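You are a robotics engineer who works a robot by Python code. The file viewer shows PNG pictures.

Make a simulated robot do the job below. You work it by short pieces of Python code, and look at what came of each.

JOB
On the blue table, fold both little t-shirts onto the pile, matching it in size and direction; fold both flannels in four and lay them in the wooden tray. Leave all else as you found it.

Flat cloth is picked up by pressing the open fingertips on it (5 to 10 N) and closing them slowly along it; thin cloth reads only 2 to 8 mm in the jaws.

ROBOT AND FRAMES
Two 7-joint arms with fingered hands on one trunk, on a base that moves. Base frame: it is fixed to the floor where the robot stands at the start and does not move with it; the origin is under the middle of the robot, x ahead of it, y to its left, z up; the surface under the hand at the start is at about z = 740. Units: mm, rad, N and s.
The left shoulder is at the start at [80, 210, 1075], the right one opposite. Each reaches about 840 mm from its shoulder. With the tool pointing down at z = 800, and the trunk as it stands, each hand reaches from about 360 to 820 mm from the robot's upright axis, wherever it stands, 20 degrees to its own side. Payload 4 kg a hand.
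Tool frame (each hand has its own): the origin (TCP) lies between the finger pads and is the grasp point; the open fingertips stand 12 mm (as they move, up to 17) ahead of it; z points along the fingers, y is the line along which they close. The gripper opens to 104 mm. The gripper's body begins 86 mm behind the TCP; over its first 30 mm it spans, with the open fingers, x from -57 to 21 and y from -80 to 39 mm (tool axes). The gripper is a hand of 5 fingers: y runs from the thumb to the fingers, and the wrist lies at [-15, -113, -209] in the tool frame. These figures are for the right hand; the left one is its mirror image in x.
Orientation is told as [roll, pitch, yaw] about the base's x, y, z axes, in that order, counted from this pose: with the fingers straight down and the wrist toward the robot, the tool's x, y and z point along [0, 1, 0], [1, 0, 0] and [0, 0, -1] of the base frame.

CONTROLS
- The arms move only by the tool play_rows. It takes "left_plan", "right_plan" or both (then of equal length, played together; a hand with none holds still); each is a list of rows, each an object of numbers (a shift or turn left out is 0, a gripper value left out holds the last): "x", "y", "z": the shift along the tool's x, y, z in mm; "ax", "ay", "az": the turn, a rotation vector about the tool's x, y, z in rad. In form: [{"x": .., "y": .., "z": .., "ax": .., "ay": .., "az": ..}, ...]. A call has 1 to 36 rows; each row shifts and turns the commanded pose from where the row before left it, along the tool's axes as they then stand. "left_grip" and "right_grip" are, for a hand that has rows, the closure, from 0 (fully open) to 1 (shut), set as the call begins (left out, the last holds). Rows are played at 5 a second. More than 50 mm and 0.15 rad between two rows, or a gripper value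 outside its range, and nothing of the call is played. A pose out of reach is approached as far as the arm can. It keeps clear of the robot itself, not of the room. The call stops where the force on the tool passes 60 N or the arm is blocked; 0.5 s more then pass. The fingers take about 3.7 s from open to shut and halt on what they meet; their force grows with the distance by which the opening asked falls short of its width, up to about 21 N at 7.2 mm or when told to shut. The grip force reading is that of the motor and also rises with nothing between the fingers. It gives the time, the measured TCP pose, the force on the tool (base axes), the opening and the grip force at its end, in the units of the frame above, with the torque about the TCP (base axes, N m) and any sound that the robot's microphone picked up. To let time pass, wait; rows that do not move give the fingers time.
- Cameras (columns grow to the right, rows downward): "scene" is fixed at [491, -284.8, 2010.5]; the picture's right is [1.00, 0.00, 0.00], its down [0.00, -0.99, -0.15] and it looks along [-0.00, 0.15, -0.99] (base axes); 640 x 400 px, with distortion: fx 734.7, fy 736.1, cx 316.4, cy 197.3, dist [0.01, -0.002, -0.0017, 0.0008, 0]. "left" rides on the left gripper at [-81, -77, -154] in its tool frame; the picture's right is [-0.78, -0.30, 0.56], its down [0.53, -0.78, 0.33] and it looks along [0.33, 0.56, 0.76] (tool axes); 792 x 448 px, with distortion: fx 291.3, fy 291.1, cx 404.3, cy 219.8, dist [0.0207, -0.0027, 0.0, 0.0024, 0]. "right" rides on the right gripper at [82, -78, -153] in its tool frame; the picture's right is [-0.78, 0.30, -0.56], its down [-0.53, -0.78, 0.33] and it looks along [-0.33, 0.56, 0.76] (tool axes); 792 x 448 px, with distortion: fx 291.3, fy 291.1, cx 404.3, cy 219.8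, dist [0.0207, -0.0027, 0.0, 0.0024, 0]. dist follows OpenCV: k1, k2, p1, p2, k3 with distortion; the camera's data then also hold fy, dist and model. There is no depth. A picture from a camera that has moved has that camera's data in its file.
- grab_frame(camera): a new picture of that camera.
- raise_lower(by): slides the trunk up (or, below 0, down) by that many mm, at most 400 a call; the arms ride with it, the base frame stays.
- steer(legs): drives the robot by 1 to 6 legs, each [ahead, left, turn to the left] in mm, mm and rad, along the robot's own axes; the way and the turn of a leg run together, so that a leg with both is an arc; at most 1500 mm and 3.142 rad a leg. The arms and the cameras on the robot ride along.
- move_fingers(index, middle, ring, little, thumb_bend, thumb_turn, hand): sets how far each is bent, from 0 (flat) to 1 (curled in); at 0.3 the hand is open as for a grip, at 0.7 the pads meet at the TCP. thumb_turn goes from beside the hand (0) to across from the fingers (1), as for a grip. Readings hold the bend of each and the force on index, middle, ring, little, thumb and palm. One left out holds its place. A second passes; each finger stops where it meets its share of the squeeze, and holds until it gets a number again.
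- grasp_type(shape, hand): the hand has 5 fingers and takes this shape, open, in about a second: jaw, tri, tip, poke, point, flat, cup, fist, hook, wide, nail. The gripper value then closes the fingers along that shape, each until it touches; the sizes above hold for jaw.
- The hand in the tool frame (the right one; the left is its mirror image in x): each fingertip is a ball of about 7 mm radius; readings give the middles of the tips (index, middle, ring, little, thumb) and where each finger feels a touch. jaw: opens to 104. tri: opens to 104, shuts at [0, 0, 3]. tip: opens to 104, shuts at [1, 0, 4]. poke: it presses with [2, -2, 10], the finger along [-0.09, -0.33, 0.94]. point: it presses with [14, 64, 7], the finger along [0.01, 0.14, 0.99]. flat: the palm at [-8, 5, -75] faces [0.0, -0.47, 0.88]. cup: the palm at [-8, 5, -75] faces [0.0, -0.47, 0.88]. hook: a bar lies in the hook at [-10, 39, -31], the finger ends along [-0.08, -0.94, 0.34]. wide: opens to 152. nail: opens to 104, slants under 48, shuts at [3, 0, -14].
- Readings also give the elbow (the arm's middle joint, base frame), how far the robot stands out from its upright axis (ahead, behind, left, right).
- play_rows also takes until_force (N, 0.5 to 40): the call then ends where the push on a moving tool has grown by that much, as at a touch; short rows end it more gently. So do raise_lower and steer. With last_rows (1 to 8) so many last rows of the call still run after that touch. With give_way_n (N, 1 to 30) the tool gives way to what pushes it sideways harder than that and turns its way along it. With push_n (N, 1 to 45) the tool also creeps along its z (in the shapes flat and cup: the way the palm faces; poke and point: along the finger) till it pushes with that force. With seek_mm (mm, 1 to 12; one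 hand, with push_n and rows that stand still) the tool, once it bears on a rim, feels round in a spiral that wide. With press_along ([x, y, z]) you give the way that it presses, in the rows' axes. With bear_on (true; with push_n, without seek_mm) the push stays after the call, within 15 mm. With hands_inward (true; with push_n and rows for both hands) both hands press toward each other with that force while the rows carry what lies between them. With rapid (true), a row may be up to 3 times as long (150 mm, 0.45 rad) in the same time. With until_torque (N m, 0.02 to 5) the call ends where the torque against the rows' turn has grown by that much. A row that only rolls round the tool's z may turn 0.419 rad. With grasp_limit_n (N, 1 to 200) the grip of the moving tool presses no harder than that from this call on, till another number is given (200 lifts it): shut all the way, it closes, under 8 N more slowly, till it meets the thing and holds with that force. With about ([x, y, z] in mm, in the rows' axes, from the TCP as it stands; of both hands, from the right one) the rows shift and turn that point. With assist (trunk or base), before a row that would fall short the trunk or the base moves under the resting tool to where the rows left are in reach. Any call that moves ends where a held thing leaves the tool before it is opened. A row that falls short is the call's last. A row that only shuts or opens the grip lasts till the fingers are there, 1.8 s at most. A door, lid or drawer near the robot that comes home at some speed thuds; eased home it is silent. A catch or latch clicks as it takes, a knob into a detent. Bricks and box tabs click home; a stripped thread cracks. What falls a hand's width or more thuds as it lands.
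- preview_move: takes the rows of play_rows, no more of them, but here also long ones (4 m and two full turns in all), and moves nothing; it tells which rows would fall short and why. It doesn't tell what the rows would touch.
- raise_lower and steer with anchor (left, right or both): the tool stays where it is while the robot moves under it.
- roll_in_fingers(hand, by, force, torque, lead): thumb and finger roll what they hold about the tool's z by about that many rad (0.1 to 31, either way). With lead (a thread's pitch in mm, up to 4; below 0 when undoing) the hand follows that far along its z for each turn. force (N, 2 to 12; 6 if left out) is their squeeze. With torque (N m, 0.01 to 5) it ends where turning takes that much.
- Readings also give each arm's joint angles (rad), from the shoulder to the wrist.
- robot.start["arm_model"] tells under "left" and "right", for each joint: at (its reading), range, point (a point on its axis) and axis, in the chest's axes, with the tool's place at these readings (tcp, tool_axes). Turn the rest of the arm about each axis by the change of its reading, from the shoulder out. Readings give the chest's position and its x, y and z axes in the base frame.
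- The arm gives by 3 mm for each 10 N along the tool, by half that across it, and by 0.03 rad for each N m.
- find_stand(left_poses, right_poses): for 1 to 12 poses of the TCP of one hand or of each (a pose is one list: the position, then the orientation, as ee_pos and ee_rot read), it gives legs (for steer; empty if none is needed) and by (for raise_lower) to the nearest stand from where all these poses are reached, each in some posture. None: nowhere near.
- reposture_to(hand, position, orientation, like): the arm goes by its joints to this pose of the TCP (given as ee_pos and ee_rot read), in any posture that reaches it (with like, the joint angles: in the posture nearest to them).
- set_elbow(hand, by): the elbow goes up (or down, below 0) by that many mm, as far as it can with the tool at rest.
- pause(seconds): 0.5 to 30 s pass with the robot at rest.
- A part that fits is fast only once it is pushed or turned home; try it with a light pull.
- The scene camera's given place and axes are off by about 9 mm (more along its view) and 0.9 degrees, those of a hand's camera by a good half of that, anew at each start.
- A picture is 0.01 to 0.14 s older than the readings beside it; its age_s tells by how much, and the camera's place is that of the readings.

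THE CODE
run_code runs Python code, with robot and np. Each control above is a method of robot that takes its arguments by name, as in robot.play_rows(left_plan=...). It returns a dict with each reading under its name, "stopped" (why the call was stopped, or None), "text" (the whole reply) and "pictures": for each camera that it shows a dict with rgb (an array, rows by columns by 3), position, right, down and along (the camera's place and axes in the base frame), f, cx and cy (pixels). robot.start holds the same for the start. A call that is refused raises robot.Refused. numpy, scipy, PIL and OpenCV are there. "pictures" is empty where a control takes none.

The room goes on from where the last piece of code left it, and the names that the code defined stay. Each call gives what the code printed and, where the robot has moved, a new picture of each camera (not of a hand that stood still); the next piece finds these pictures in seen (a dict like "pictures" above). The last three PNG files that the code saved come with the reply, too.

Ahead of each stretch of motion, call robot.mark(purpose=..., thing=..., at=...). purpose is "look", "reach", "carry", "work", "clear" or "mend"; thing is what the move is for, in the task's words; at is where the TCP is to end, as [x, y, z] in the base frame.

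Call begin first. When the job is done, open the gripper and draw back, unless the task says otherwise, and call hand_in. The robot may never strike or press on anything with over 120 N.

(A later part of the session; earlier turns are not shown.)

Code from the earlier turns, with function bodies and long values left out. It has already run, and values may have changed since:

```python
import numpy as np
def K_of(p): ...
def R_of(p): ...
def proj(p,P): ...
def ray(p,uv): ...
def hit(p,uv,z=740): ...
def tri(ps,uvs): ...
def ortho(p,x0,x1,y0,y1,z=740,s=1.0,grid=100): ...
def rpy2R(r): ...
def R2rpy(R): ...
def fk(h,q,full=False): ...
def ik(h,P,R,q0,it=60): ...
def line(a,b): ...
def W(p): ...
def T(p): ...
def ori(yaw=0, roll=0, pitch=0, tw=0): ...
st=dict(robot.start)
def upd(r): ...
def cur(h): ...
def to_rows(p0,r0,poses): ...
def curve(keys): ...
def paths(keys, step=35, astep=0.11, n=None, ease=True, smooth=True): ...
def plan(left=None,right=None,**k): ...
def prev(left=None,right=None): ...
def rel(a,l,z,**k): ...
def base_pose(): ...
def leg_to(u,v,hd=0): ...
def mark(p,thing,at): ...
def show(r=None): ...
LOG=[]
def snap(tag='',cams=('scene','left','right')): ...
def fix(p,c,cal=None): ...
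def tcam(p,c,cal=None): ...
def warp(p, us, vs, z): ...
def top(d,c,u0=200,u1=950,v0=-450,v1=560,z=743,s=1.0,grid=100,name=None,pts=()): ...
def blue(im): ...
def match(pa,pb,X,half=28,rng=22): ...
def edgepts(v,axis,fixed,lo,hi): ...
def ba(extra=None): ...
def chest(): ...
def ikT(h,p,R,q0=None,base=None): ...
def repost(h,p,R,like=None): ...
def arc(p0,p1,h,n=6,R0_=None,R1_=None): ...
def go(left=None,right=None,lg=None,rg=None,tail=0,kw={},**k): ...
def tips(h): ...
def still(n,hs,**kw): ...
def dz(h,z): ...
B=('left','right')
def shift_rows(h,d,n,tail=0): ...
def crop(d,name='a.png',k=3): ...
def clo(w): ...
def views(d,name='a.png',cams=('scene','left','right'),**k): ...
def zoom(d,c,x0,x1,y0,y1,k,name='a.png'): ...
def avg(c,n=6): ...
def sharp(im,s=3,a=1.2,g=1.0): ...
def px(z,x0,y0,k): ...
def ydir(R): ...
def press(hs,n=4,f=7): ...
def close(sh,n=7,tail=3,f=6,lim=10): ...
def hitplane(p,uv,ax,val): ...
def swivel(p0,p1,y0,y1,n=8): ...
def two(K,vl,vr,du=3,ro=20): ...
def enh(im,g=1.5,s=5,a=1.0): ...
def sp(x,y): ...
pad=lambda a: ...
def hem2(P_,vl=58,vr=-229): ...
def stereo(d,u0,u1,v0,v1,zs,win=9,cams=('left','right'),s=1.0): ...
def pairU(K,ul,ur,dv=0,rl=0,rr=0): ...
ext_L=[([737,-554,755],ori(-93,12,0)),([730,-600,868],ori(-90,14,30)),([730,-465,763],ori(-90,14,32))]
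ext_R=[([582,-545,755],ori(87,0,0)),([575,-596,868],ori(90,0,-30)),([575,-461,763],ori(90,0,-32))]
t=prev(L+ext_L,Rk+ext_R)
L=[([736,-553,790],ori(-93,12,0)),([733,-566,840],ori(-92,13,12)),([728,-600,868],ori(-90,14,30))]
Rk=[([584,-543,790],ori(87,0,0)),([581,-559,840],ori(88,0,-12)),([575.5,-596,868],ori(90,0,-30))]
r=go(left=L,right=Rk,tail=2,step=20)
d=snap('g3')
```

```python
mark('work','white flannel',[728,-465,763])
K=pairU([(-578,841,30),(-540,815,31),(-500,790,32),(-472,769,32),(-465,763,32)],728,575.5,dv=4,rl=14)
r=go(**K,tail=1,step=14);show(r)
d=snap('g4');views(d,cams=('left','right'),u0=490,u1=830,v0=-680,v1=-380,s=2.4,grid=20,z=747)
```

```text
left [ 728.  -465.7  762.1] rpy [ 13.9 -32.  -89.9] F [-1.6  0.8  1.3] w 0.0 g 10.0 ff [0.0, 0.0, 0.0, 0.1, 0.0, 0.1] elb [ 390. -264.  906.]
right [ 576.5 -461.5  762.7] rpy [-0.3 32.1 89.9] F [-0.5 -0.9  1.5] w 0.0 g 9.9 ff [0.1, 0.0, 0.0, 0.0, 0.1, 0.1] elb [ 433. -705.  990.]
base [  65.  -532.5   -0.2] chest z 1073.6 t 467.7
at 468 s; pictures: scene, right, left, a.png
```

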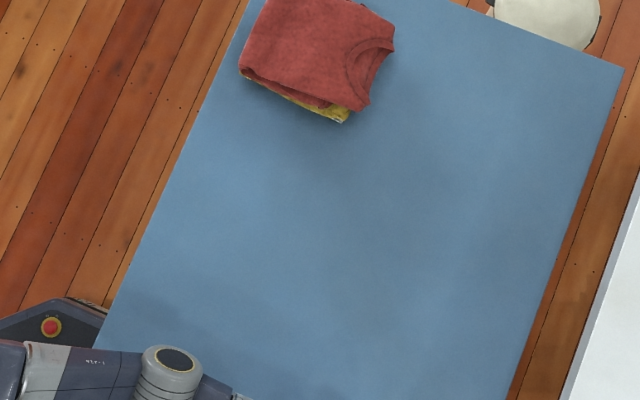

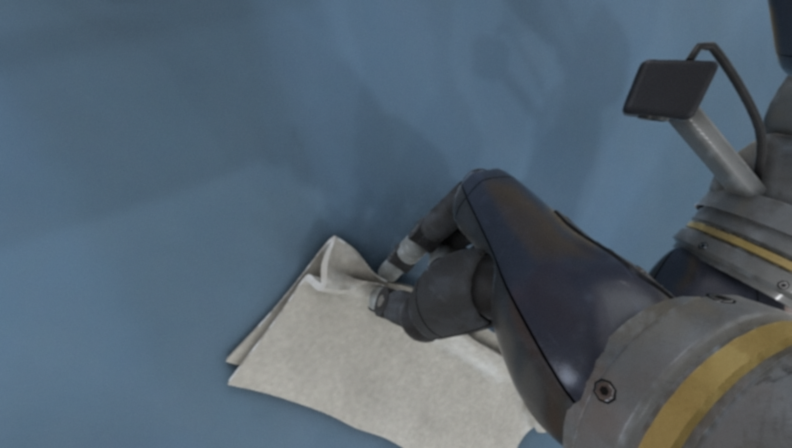

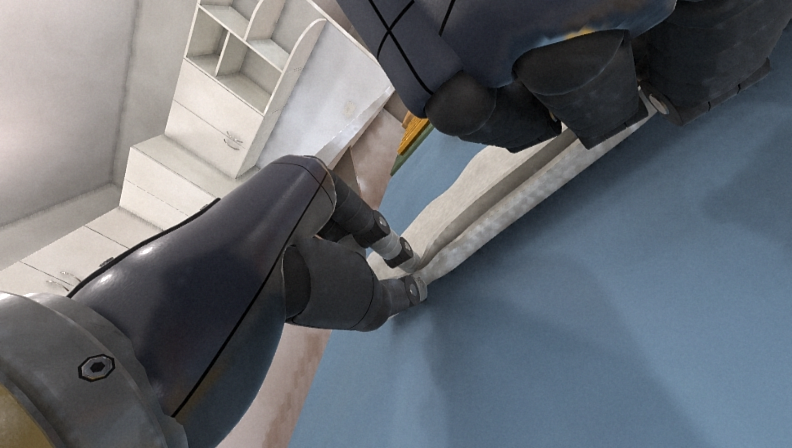

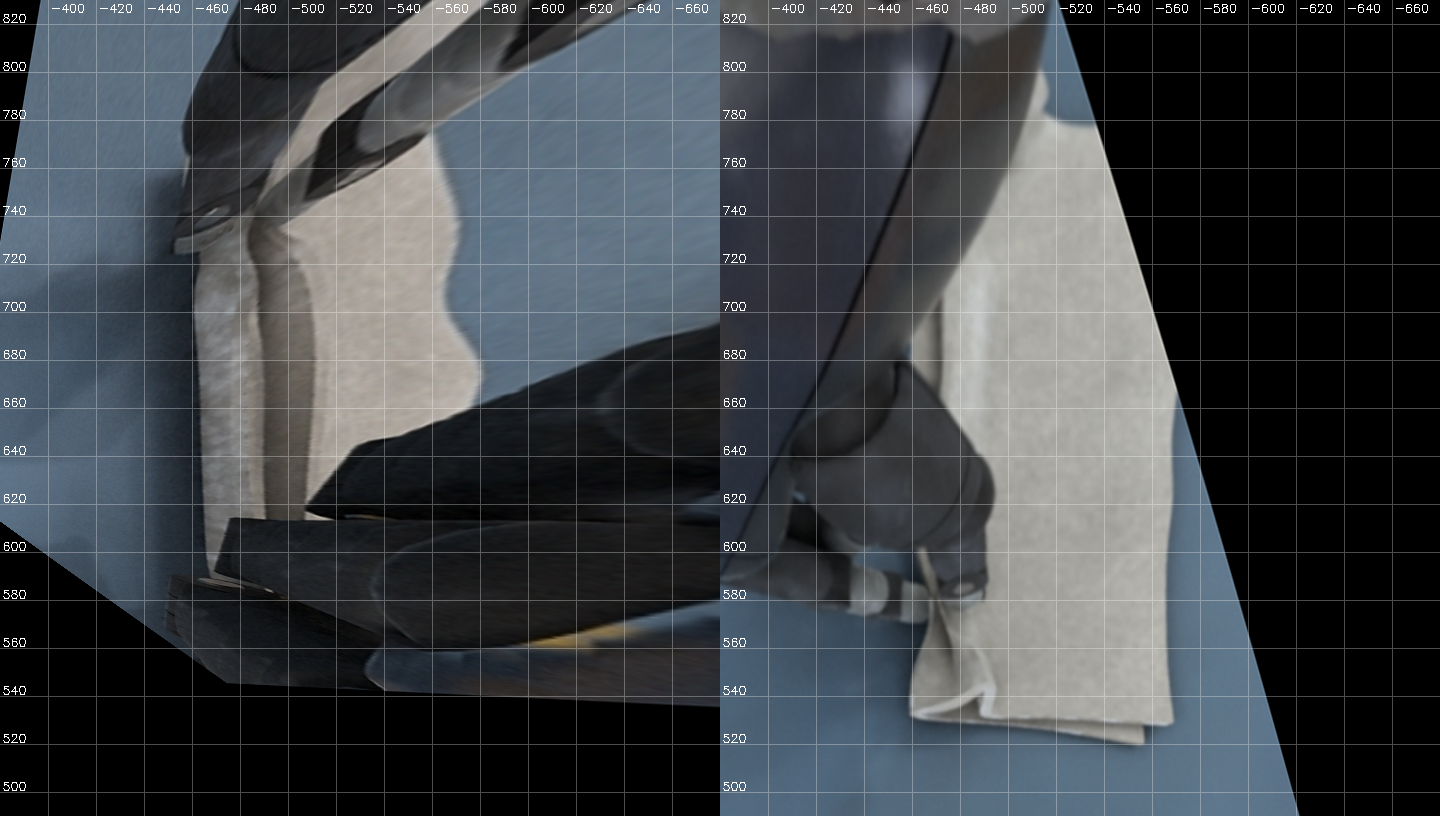

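```python
mark('clear','white flannel',[728,-430,835])
r=upd(robot.play_rows(left_plan=shift_rows('left',[0,12,5],4,tail=2),right_plan=shift_rows('right',[0,12,5],4,tail=2),left_grip=clo(26),right_grip=clo(26)));print(r['stopped'])
if r['stopped']: r=still(3,B,left_grip=clo(26),right_grip=clo(26))
K=pairU([(-432,771,32),(-420,800,22),(-430,835,5)],728,575.5,dv=4,rl=14)
r=go(**K,tail=1,step=14);show(r)
d=snap('g5');views(d,cams=('left','right'),u0=490,u1=830,v0=-680,v1=-380,s=2.4,grid=20,z=748)
```

```text
None
left [ 727.5 -429.8  835.9] rpy [ 14.   -5.3 -89.9] F [-0.4  0.1  0.6] w 28.1 g 0.0 ff [0.1, 0.0, 0.0, 0.1, 0.0, 0.0] elb [ 406. -234.  950.]
right [ 576.  -425.9  835.3] rpy [ 0.   5.1 89.8] F [-1.2  0.1  1.1] w 25.9 g 0.0 ff [0.1, 0.0, 0.1, 0.0, 0.1, 0.0] elb [ 428. -763.  972.]
base [  65.  -532.5   -0.2] chest z 1074.1 t 471.5
at 472 s; pictures: scene, right, left, a.png
```

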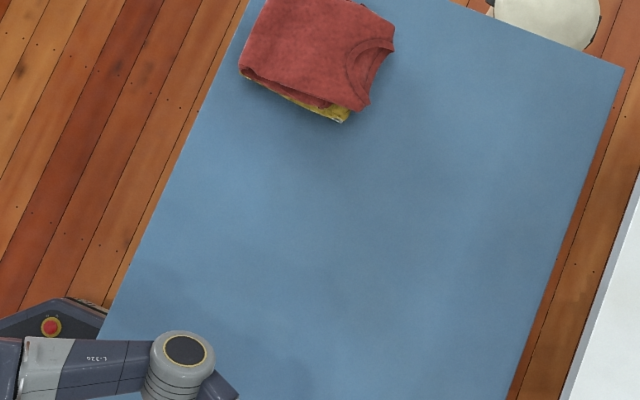

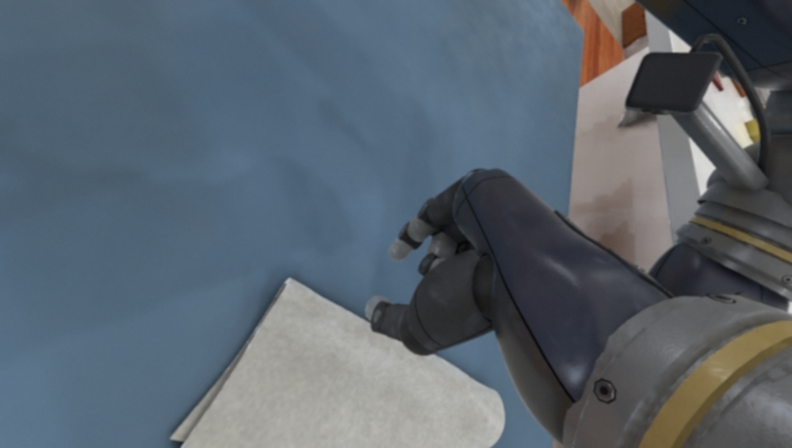

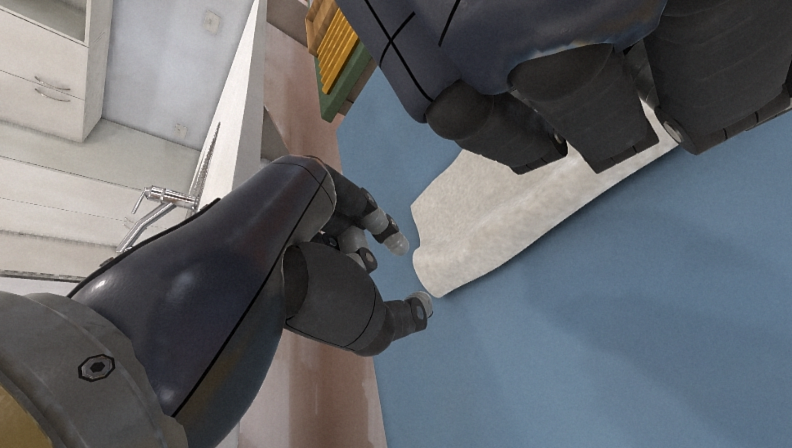

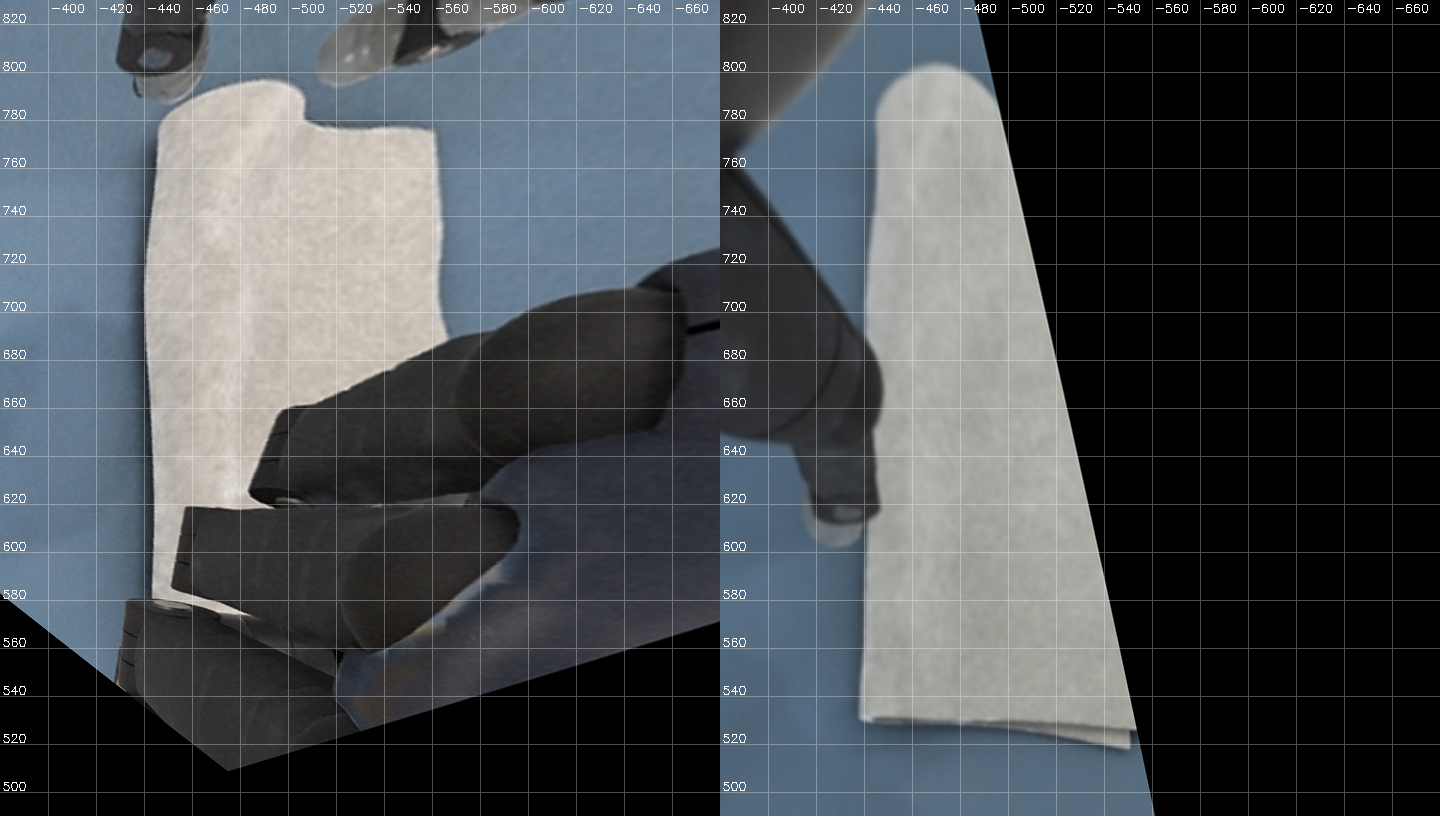

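```python
x=[x for x in LOG if x['tag']=='f11'][0];s=x['st']
pl=tcam(x['left'],'left')
import copy
st_b=dict(st);st.update(s);pR,RR=cur('right');st.clear();st.update(st_b)
cont=[]
for uv in [(530,265),(560,262),(598,250),(625,246),(655,232),(700,195),(740,148)]:
    dd=ray(pl,np.array(uv,float))[0];n=RR[:,0];tt=(pR-pl['position'])@n/(dd@n);X=pl['position']+tt*dd;q=RR.T@(X-pR);cont.append(q)
cont=np.array(cont);print(cont.round())
for p in (42,30,24):
    print(p,(cont@ori(0,20,p).T).round().tolist())
mark('reach','white flannel',[652,-461,760])
L=[([700,-425,840],ori(-52,-5,0)),([653,-461,800],ori(0,-20,0))];Rk=[([600,-520,840],ori(52,9,0)),([651,-541,800],ori(0,20,0))]
t=prev(L+[([653,-461,757],ori(0,-20,0))],Rk+[([651,-541,757],ori(0,20,0))]);print(t[:300])
if t.startswith('every'):
    r=go(left=L,right=Rk,lg=clo(58),rg=clo(58),tail=1)
    show(r);print(tips('left')[[0,4]].round(1),tips('right')[[0,4]].round(1))
    d=snap('g6');views(d,cams=('left','right'),u0=490,u1=830,v0=-680,v1=-380,s=2.4,grid=20,z=748)
```

```text
[[  0. -20.  17.]
 [ -0. -31.  -7.]
 [  0. -38. -31.]
 [  0. -43. -43.]
 [  0. -46. -56.]
 [ -0. -45. -75.]
 [ -0. -41. -90.]]
42 [[-5.0, 6.0, -25.0], [-27.0, -2.0, -16.0], [-48.0, -11.0, -4.0], [-59.0, -15.0, 1.0], [-69.0, -19.0, 8.0], [-80.0, -26.0, 22.0], [-87.0, -31.0, 35.0]]
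30 [[-10.0, 6.0, -24.0], [-30.0, -2.0, -10.0], [-48.0, -11.0, 6.0], [-58.0, -15.0, 13.0], [-66.0, -19.0, 23.0], [-74.0, -26.0, 38.0], [-78.0, -31.0, 53.0]]
24 [[-12.0, 6.0, -23.0], [-31.0, -2.0, -7.0], [-47.0, -11.0, 11.0], [-56.0, -15.0, 19.0], [-63.0, -19.0, 29.0], [-69.0, -26.0, 46.0], [-72.0, -31.0, 60.0]]
every row is in reach
left fingertips at the last pose, as now bent (base frame): [[451.0, -682.0, 753.0], [438.0, -648.0, 798.0], [442.0, -630.0, 801.0], [445.0, -618.0, 803.0], [411.0, -665.0, 754.0]]
right fingertips at the last pose, as now bent (base frame): [[420.0, -753.0, 753.0], [388.0, -76
left [ 653.2 -460.1  799.8] rpy [-19.6  -0.1  -0.3] F [-0.8  0.9  0.3] w 58.1 g 0.1 ff [0.1, 0.1, 0.0, 0.1, 0.1, 0.0] elb [ 318. -233.  844.]
right [ 651.3 -542.2  799.5] rpy [19.9 -0.3 -0. ] F [ 0.7 -2.5  3.6] w 60.7 g 0.0 ff [0.1, 0.0, 0.0, 0.0, 0.0, 0.0] elb [ 355. -843.  883.]
base [  65.  -532.5   -0.2] chest z 1074.2 t 476.4
[[ 690.7 -461.6  796. ]
 [ 615.4 -460.6  796.6]] [[ 688.2 -540.9  796.1]
 [ 613.8 -541.3  796.3]]
at 476 s; pictures: scene, right, left, a.png
```

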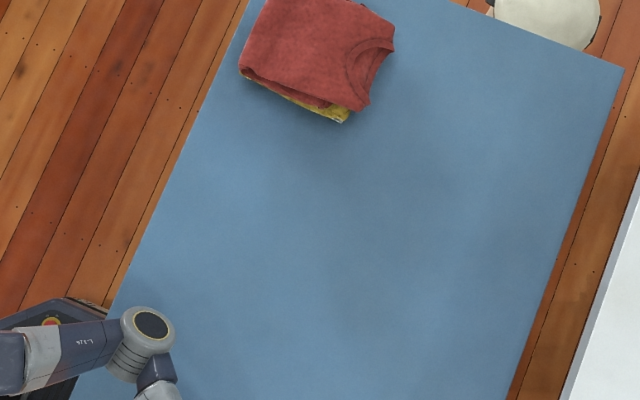

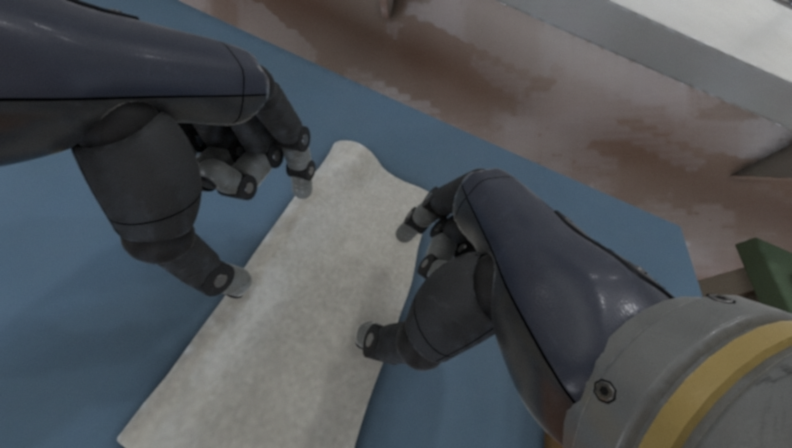

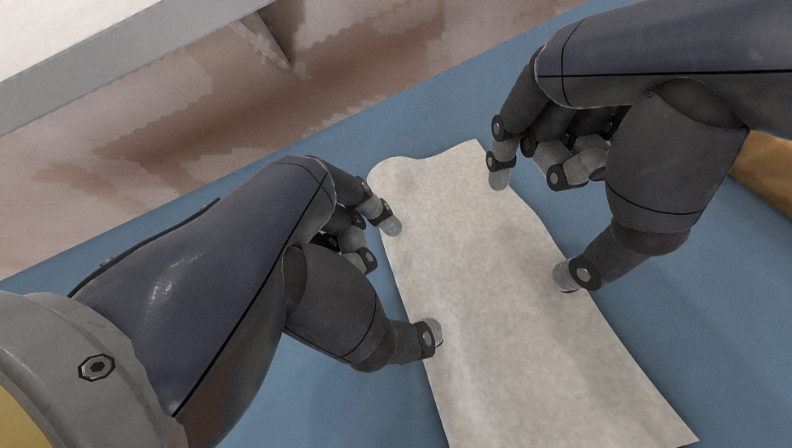

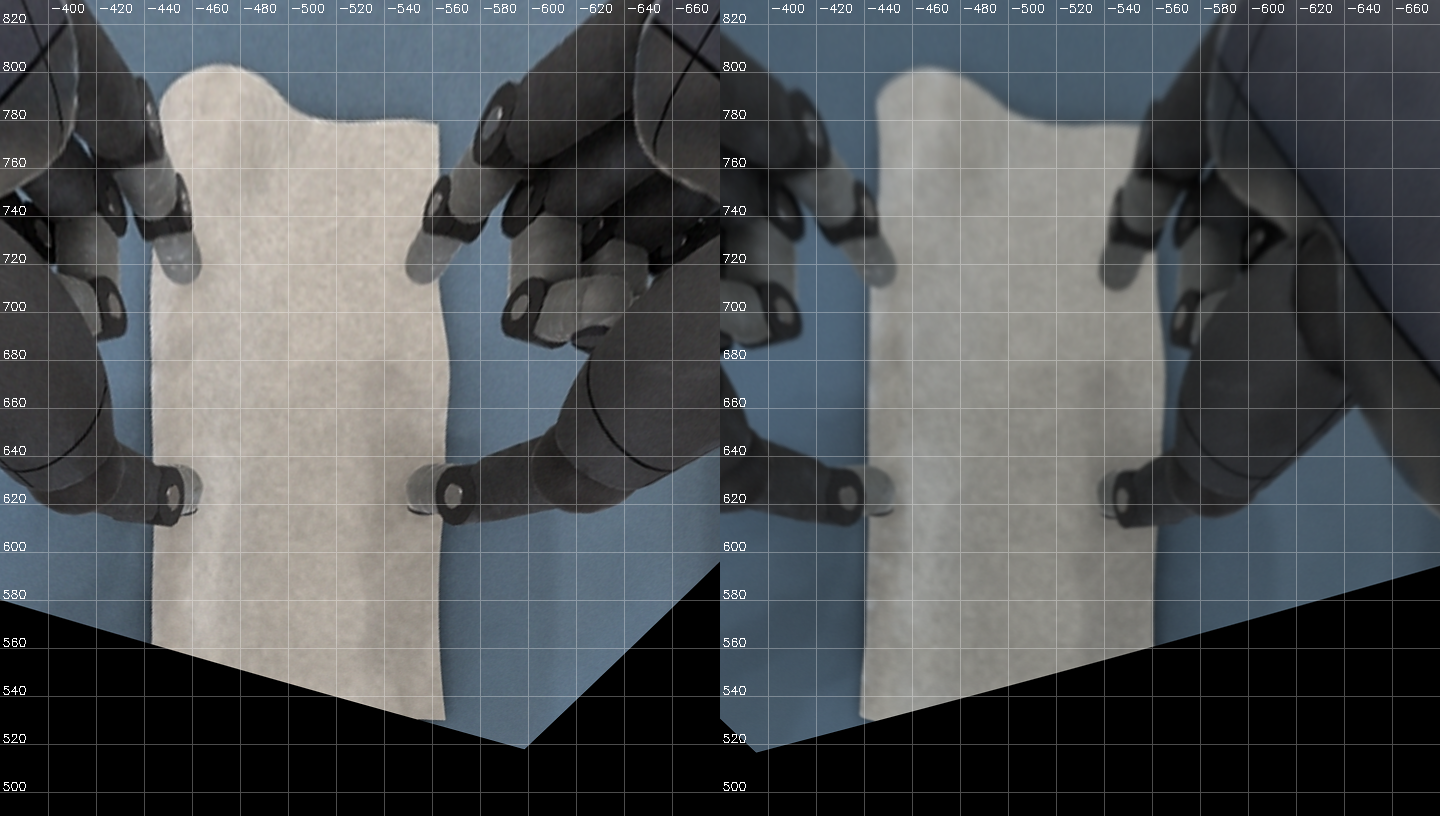

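```python
r=go(left=[([654.5,-461,758],ori(0,-20,0))],right=[([653,-541,758],ori(0,20,0))],tail=1)
show(r)
r=press(B,4,6);show(r);print(tips('left')[[0,4]].round(1),tips('right')[[0,4]].round(1))
mark('work','white flannel',[654,-461,755])
r=close({'left':0,'right':0},n=8,tail=3,f=6,lim=10);show(r)
d=snap('g7');views(d,cams=('left','right'),u0=490,u1=830,v0=-680,v1=-380,s=2.4,grid=20,z=748)
```

```text
left [ 654.3 -461.8  758.4] rpy [-20.1  -0.2   0.1] F [-1.   1.   1.3] w 58.1 g 0.0 ff [0.1, 0.0, 0.1, 0.0, 0.0, 0.0] elb [ 299. -239.  829.]
right [ 652.6 -540.6  758.5] rpy [20.3  0.  -0. ] F [-0.1 -0.1  2.4] w 60.3 g 0.0 ff [0.0, 0.0, 0.1, 0.2, 0.0, 0.1] elb [ 343. -842.  869.]
base [  64.9 -532.5   -0.2] chest z 1074.4 t 477.7
left [ 654.3 -462.6  755.6] rpy [-20.1  -0.2   0.1] F [-0.8  0.4  4.2] w 58.1 g 0.1 ff [0.1, 0.0, 0.1, 0.0, 0.0, 0.0] elb [ 298. -240.  829.]
right [ 652.7 -539.7  757. ] rpy [20.4 -0.1 -0. ] F [-0.5 -1.2  5.6] w 61.0 g 6.1 ff [0.1, 0.0, 0.1, 0.0, 0.1, 0.0] elb [ 343. -841.  868.]
base [  65.  -532.5   -0.2] chest z 1074.5 t 479.0
[[ 691.8 -464.   751.9]
 [ 616.5 -463.4  752.3]] [[ 688.8 -539.7  752.9]
 [ 615.1 -538.8  753.9]]
left tips [[661.2, -467.0, 752.5], [640.5, -464.9, 753.4]] w 3.7 g 10.0
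right tips [[664.9, -537.6, 754.2], [641.6, -537.9, 754.4]] w 13.3 g 9.5
left [ 654.4 -463.3  755.7] rpy [-20.2  -0.3   0.2] F [-0.2 -0.9  5.7] w 3.7 g 10.0 ff [0.0, 0.0, 0.0, 0.0, 0.1, 0.0] elb [ 298. -240.  828.]
right [ 652.8 -539.2  756.3] rpy [20.4 -0.1 -0.1] F [ 0.7 -1.2  6.4] w 13.3 g 9.5 ff [0.0, 0.1, 0.0, 0.0, 0.0, 0.0] elb [ 342. -840.  868.]
base [  65.  -532.5   -0.2] chest z 1074.4 t 484.0
at 484 s; pictures: scene, right, left, a.png
```

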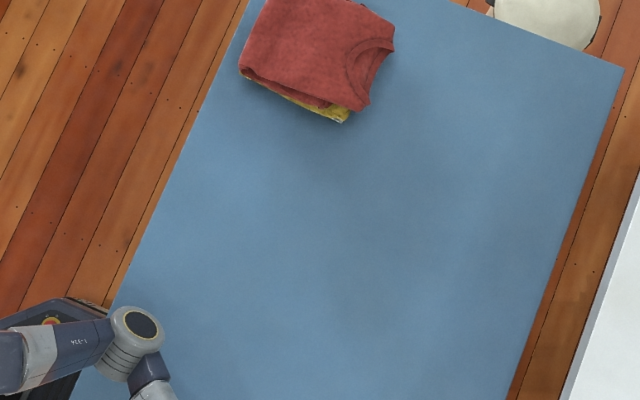

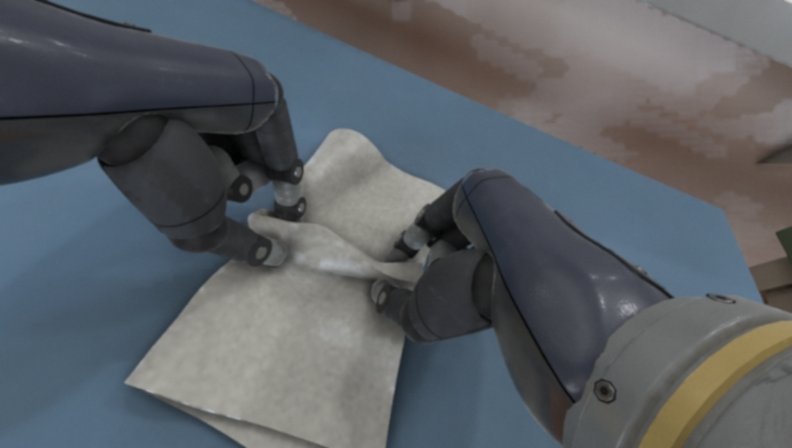

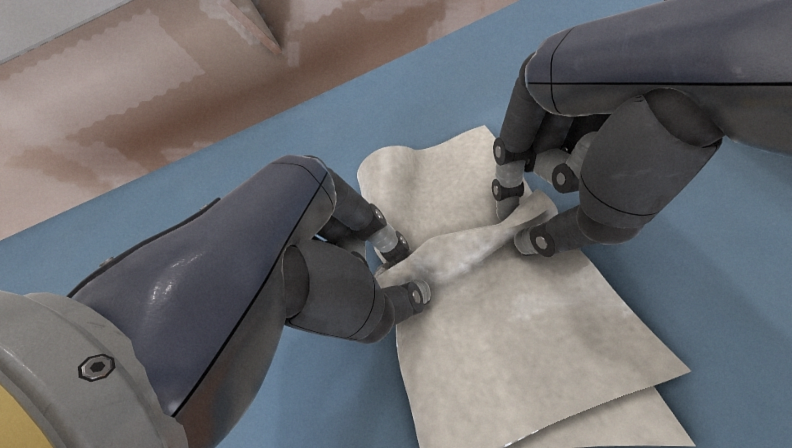

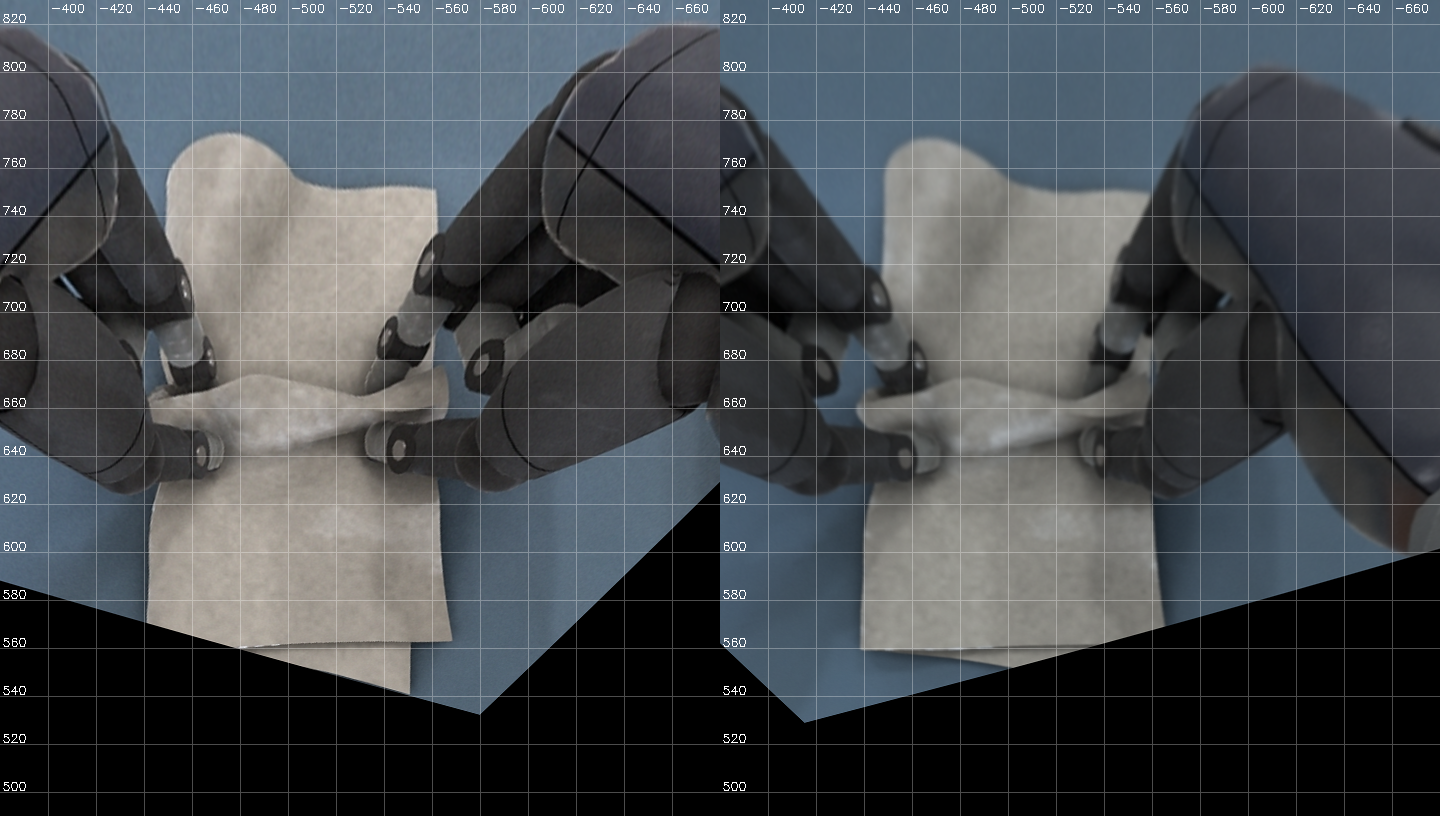

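```python
mark('carry','white flannel',[530,-757,875])
L=[([654,-463,795],ori(0,-20,0)),([660,-468,855],ori(0,-20,12)),([690,-492,905],ori(0,-20,30))]
Rk=[([651,-539,795],ori(0,20,0)),([657,-544,855],ori(0,20,12)),([687,-568,905],ori(0,20,30))]
r=go(left=L,right=Rk,tail=0,step=25);show(r)
d=snap('g8');crop(d)
r=upd(robot.steer(legs=[[-140,-22,0],[-50,-246,0]]));show(r)
d=snap('g9');views(d,name='b.png',cams=('left','right'),u0=320,u1=800,v0=-960,v1=-640,s=2,grid=20,z=775)
```

```text
left [ 690.3 -492.3  902.5] rpy [-19.9 -29.5  -0.3] F [-0.6  0.7 -0.3] w 3.3 g 10.2 ff [0.0, 0.0, 0.0, 0.1, 0.0, 0.0] elb [ 315. -243.  838.]
right [ 687.6 -566.9  902.5] rpy [ 19.9 -29.6   0.3] F [-0.5 -3.5  1.1] w 8.9 g 10.3 ff [0.1, 0.1, 0.0, 0.0, 0.0, 0.0] elb [ 334. -868.  875.]
base [  65.  -532.5   -0.2] chest z 1074.1 t 486.9
left [ 500.8 -760.6  901.5] rpy [-19.9 -29.5  -0.2] F [1.4 0.2 0.9] w 3.3 g 10.4 ff [0.1, 0.1, 0.0, 0.0, 0.0, 0.1] elb [ 124. -513.  837.]
right [ 498.2 -834.9  901.8] rpy [ 19.8 -29.5   0.3] F [-0.9 -3.7  0.9] w 8.9 g 10.0 ff [0.0, 0.1, 0.1, 0.0, 0.0, 0.0] elb [  143. -1137.   875.]
base [-121.4 -803.1    0. ] chest z 1074.1 t 490.1
at 492 s; pictures: scene, right, left, a.png, b.png
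```

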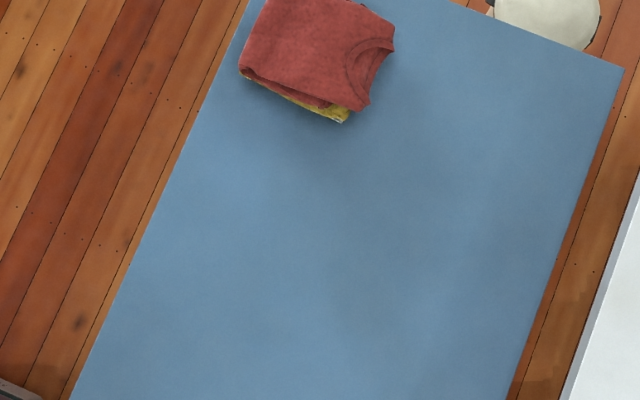

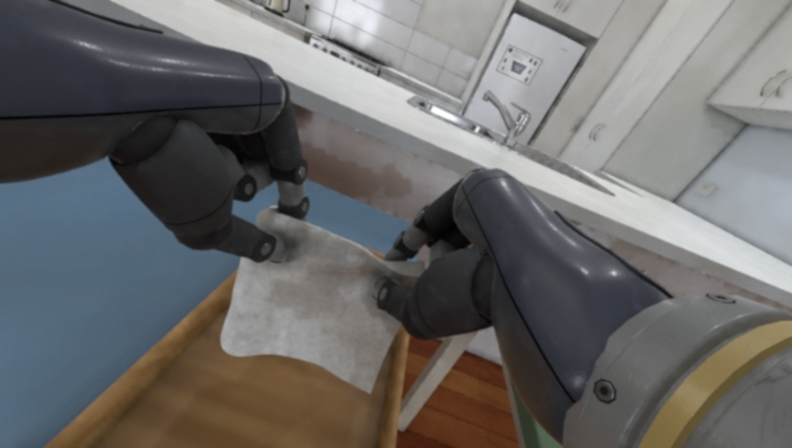

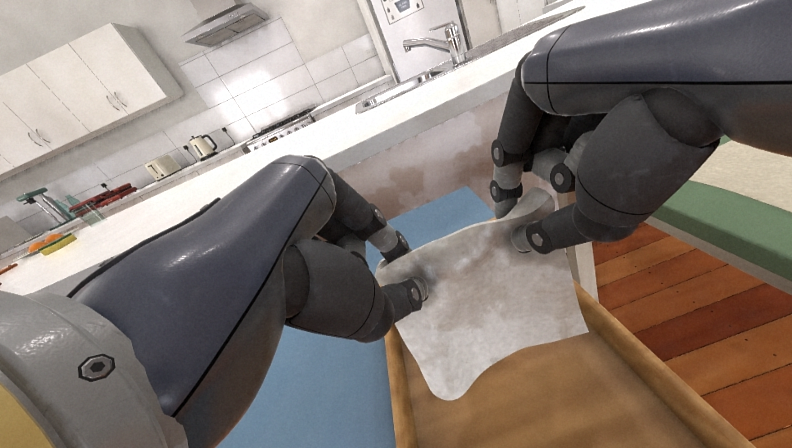

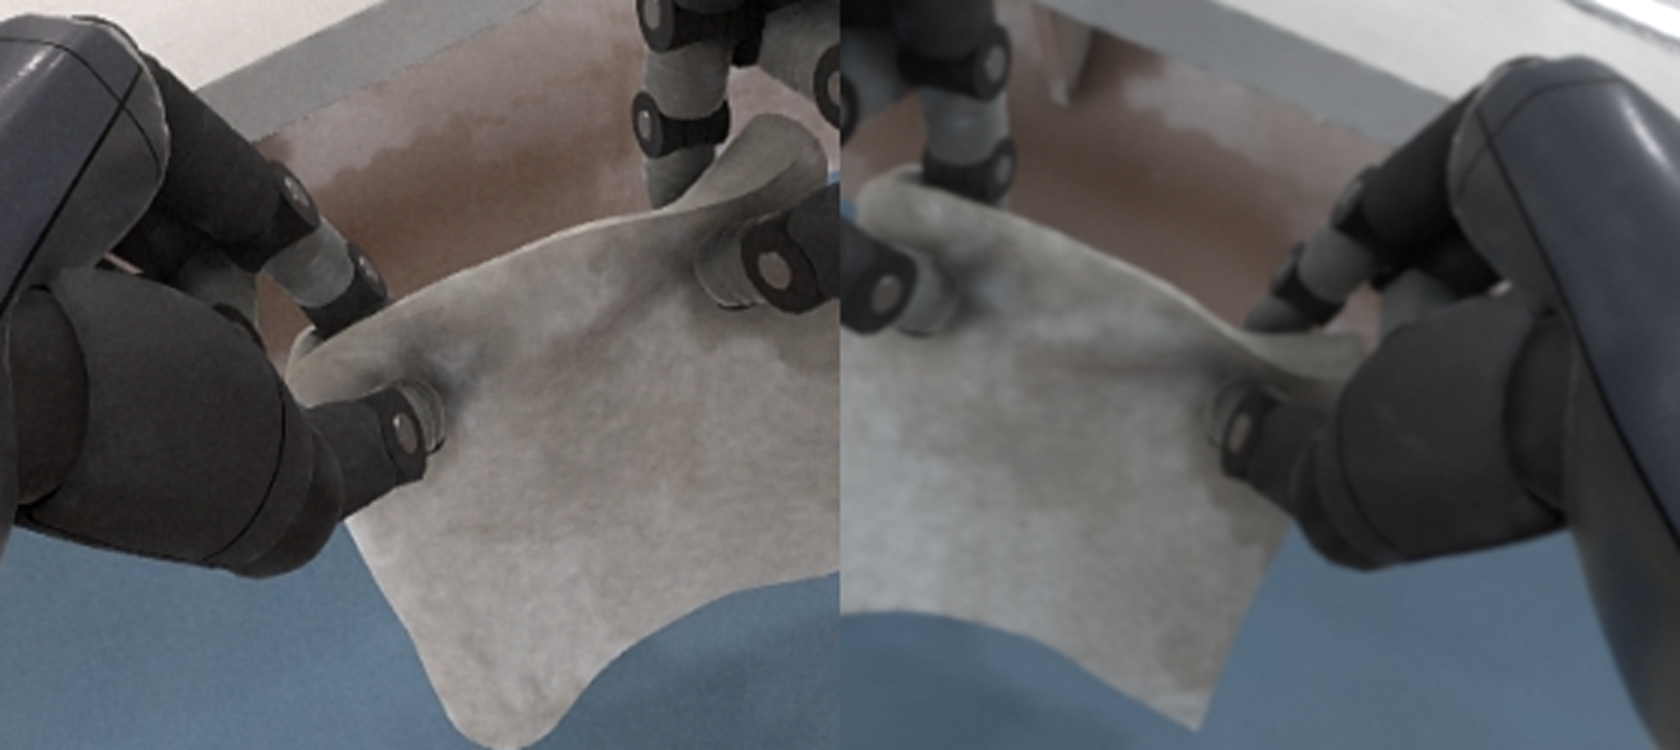

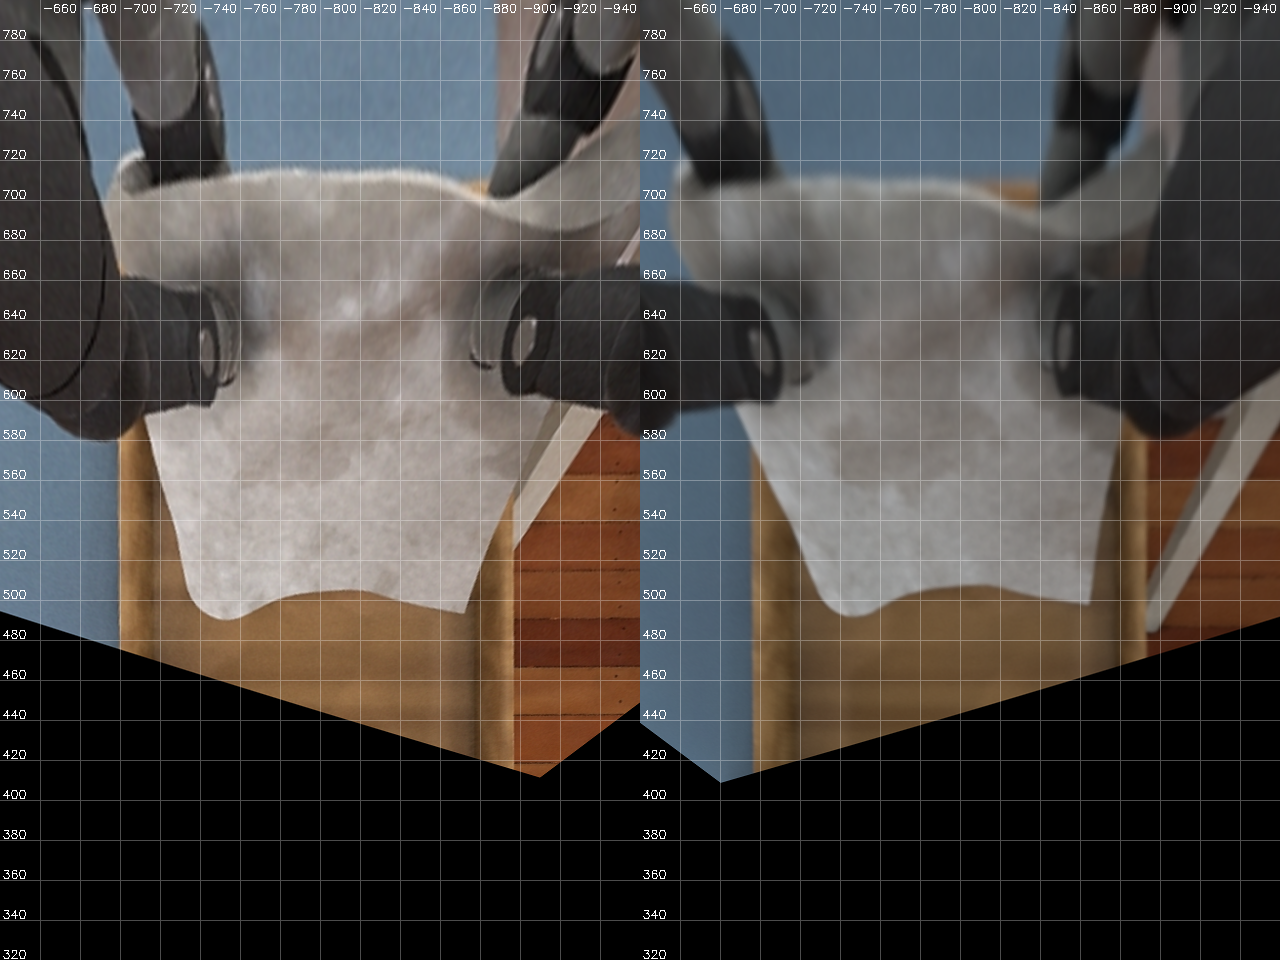

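```python
mark('carry','white flannel',[426,-757,773])
K=two([(526,874,45),(514,850,45),(487,826,44),(458,800,38)],-757,-831.5,du=-2.5)
K2=two([(526,874,45),(514,850,45),(487,826,44),(458,800,38),(440,785,30),(426,773,24)],-757,-831.5,du=-2.5)
print(prev(**K2)[:100])
r=go(**K,tail=1,step=12);show(r)
d=snap('g10');crop(d)
```

```text
every row is in reach
left fingertips at the last pose, as now bent (base frame): [[116.0, -869.0, 7
left [ 457.1 -758.4  800.5] rpy [-20.  -38.   -0.1] F [ 0.5 -0.2 -0.1] w 3.0 g 10.4 ff [0.0, 0.0, 0.0, 0.1, 0.0, 0.0] elb [  -8. -554.  778.]
right [ 454.3 -833.2  800.6] rpy [ 19.9 -38.1  -0. ] F [-1.2 -4.6  1.1] w 8.9 g 9.8 ff [0.0, 0.0, 0.0, 0.0, 0.1, 0.0] elb [   17. -1092.   791.]
base [-121.5 -803.3    0. ] chest z 1074.1 t 496.2
at 496 s; pictures: scene, right, left, a.png
```

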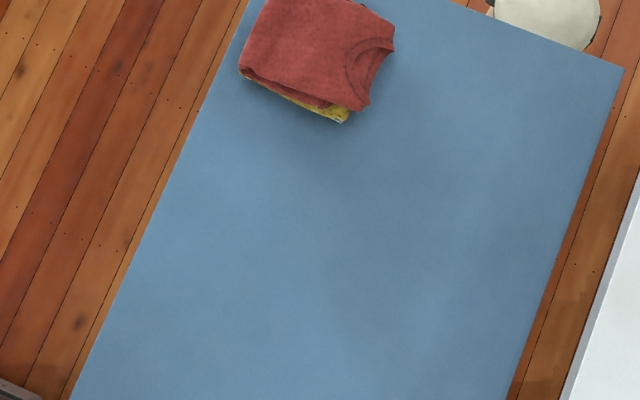

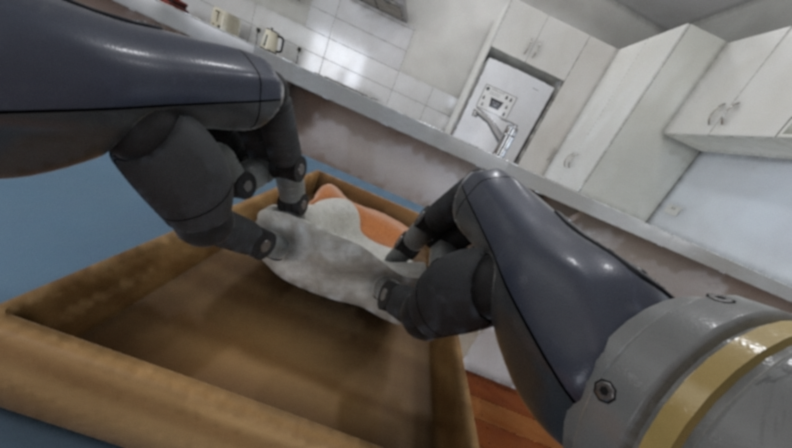

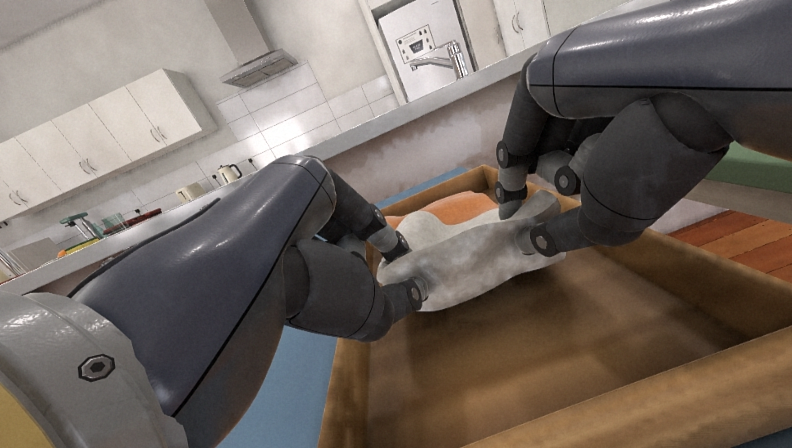

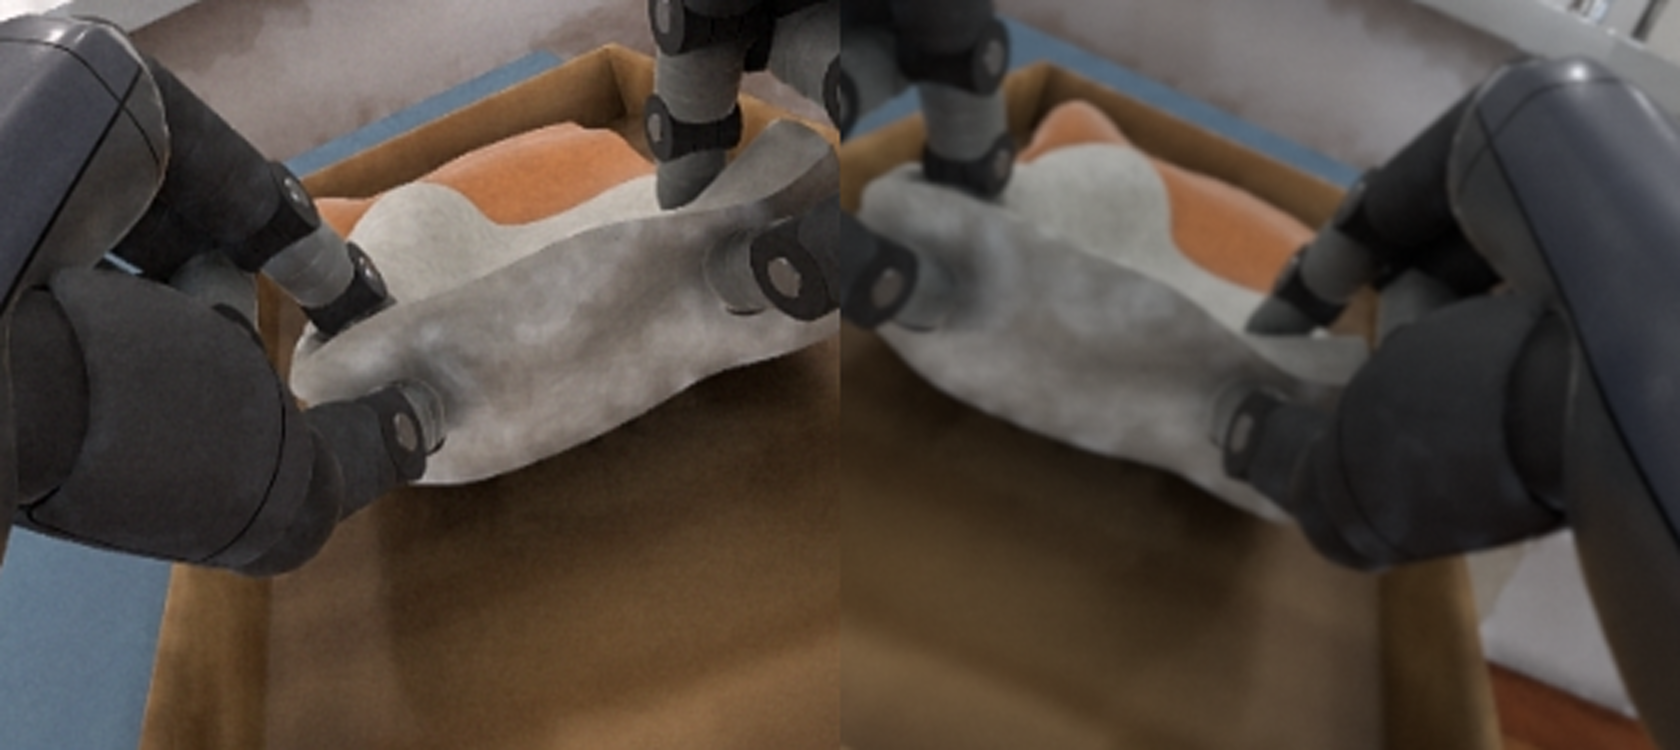

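```python
K=two([(440,786,31),(424,774,26)],-757,-831.5,du=-2.5)
r=go(**K,tail=1,step=10);show(r)
d=snap('g11')
mark('clear','white flannel',[385,-735,890])
r=upd(robot.play_rows(left_plan=shift_rows('left',[-3,0,6],4,tail=2),right_plan=shift_rows('right',[-3,0,6],4,tail=2),left_grip=clo(28),right_grip=clo(30)));print(r['stopped'])
if r['stopped']: r=still(3,B,left_grip=clo(28),right_grip=clo(30))
show(r)
L=[([405,-757,795],ori(0,-20,26)),([392,-750,835],ori(0,-20,20)),([390,-730,890],ori(0,-20,8))]
Rk=[([403,-831.5,795],ori(0,20,26)),([390,-838,835],ori(0,20,20)),([388,-858,890],ori(0,20,8))]
r=go(left=L,right=Rk,tail=1,step=20);show(r)
d=snap('g12');views(d,cams=('left','right'),u0=340,u1=740,v0=-920,v1=-660,s=2.5,grid=20,z=762)
```

```text
left [ 424.3 -756.7  774.2] rpy [-20.1 -26.1   0.3] F [0.6 0.9 1.4] w 0.7 g 10.1 ff [0.0, 0.0, 0.0, 0.1, 0.1, 0.1] elb [ -13. -553.  777.]
right [ 422.  -831.1  773.6] rpy [ 20.1 -26.2   0.1] F [ 1.4 -3.3  2.5] w 9.2 g 9.6 ff [0.0, 0.0, 0.1, 0.1, 0.0, 0.0] elb [   19. -1102.   794.]
base [-121.5 -803.3    0. ] chest z 1073.7 t 497.8
None
left [ 420.9 -757.1  780.2] rpy [-20.1 -26.    0.2] F [0.  0.4 0.7] w 30.0 g 0.0 ff [0.1, 0.1, 0.1, 0.0, 0.0, 0.1] elb [ -13. -553.  777.]
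right [ 419.4 -831.2  780.2] rpy [ 20.2 -26.1   0.1] F [ 1.4 -3.4  2. ] w 31.8 g 0.0 ff [0.1, 0.0, 0.0, 0.0, 0.0, 0.1] elb [   20. -1102.   794.]
base [-121.5 -803.3    0. ] chest z 1073.7 t 499.3
left [ 390.1 -729.7  889.5] rpy [-19.9  -8.2  -0.2] F [ 0.5  0.2 -0.1] w 29.6 g 0.1 ff [0.0, 0.0, 0.0, 0.0, 0.1, 0.1] elb [ 113. -505.  834.]
right [ 387.3 -857.7  890.1] rpy [20.1 -8.  -0.1] F [ 1.6 -1.5  1.3] w 31.8 g 0.1 ff [0.1, 0.0, 0.0, 0.0, 0.0, 0.0] elb [  132. -1138.   866.]
base [-121.5 -803.3    0. ] chest z 1074.3 t 501.6
at 502 s; pictures: scene, right, left, a.png
```

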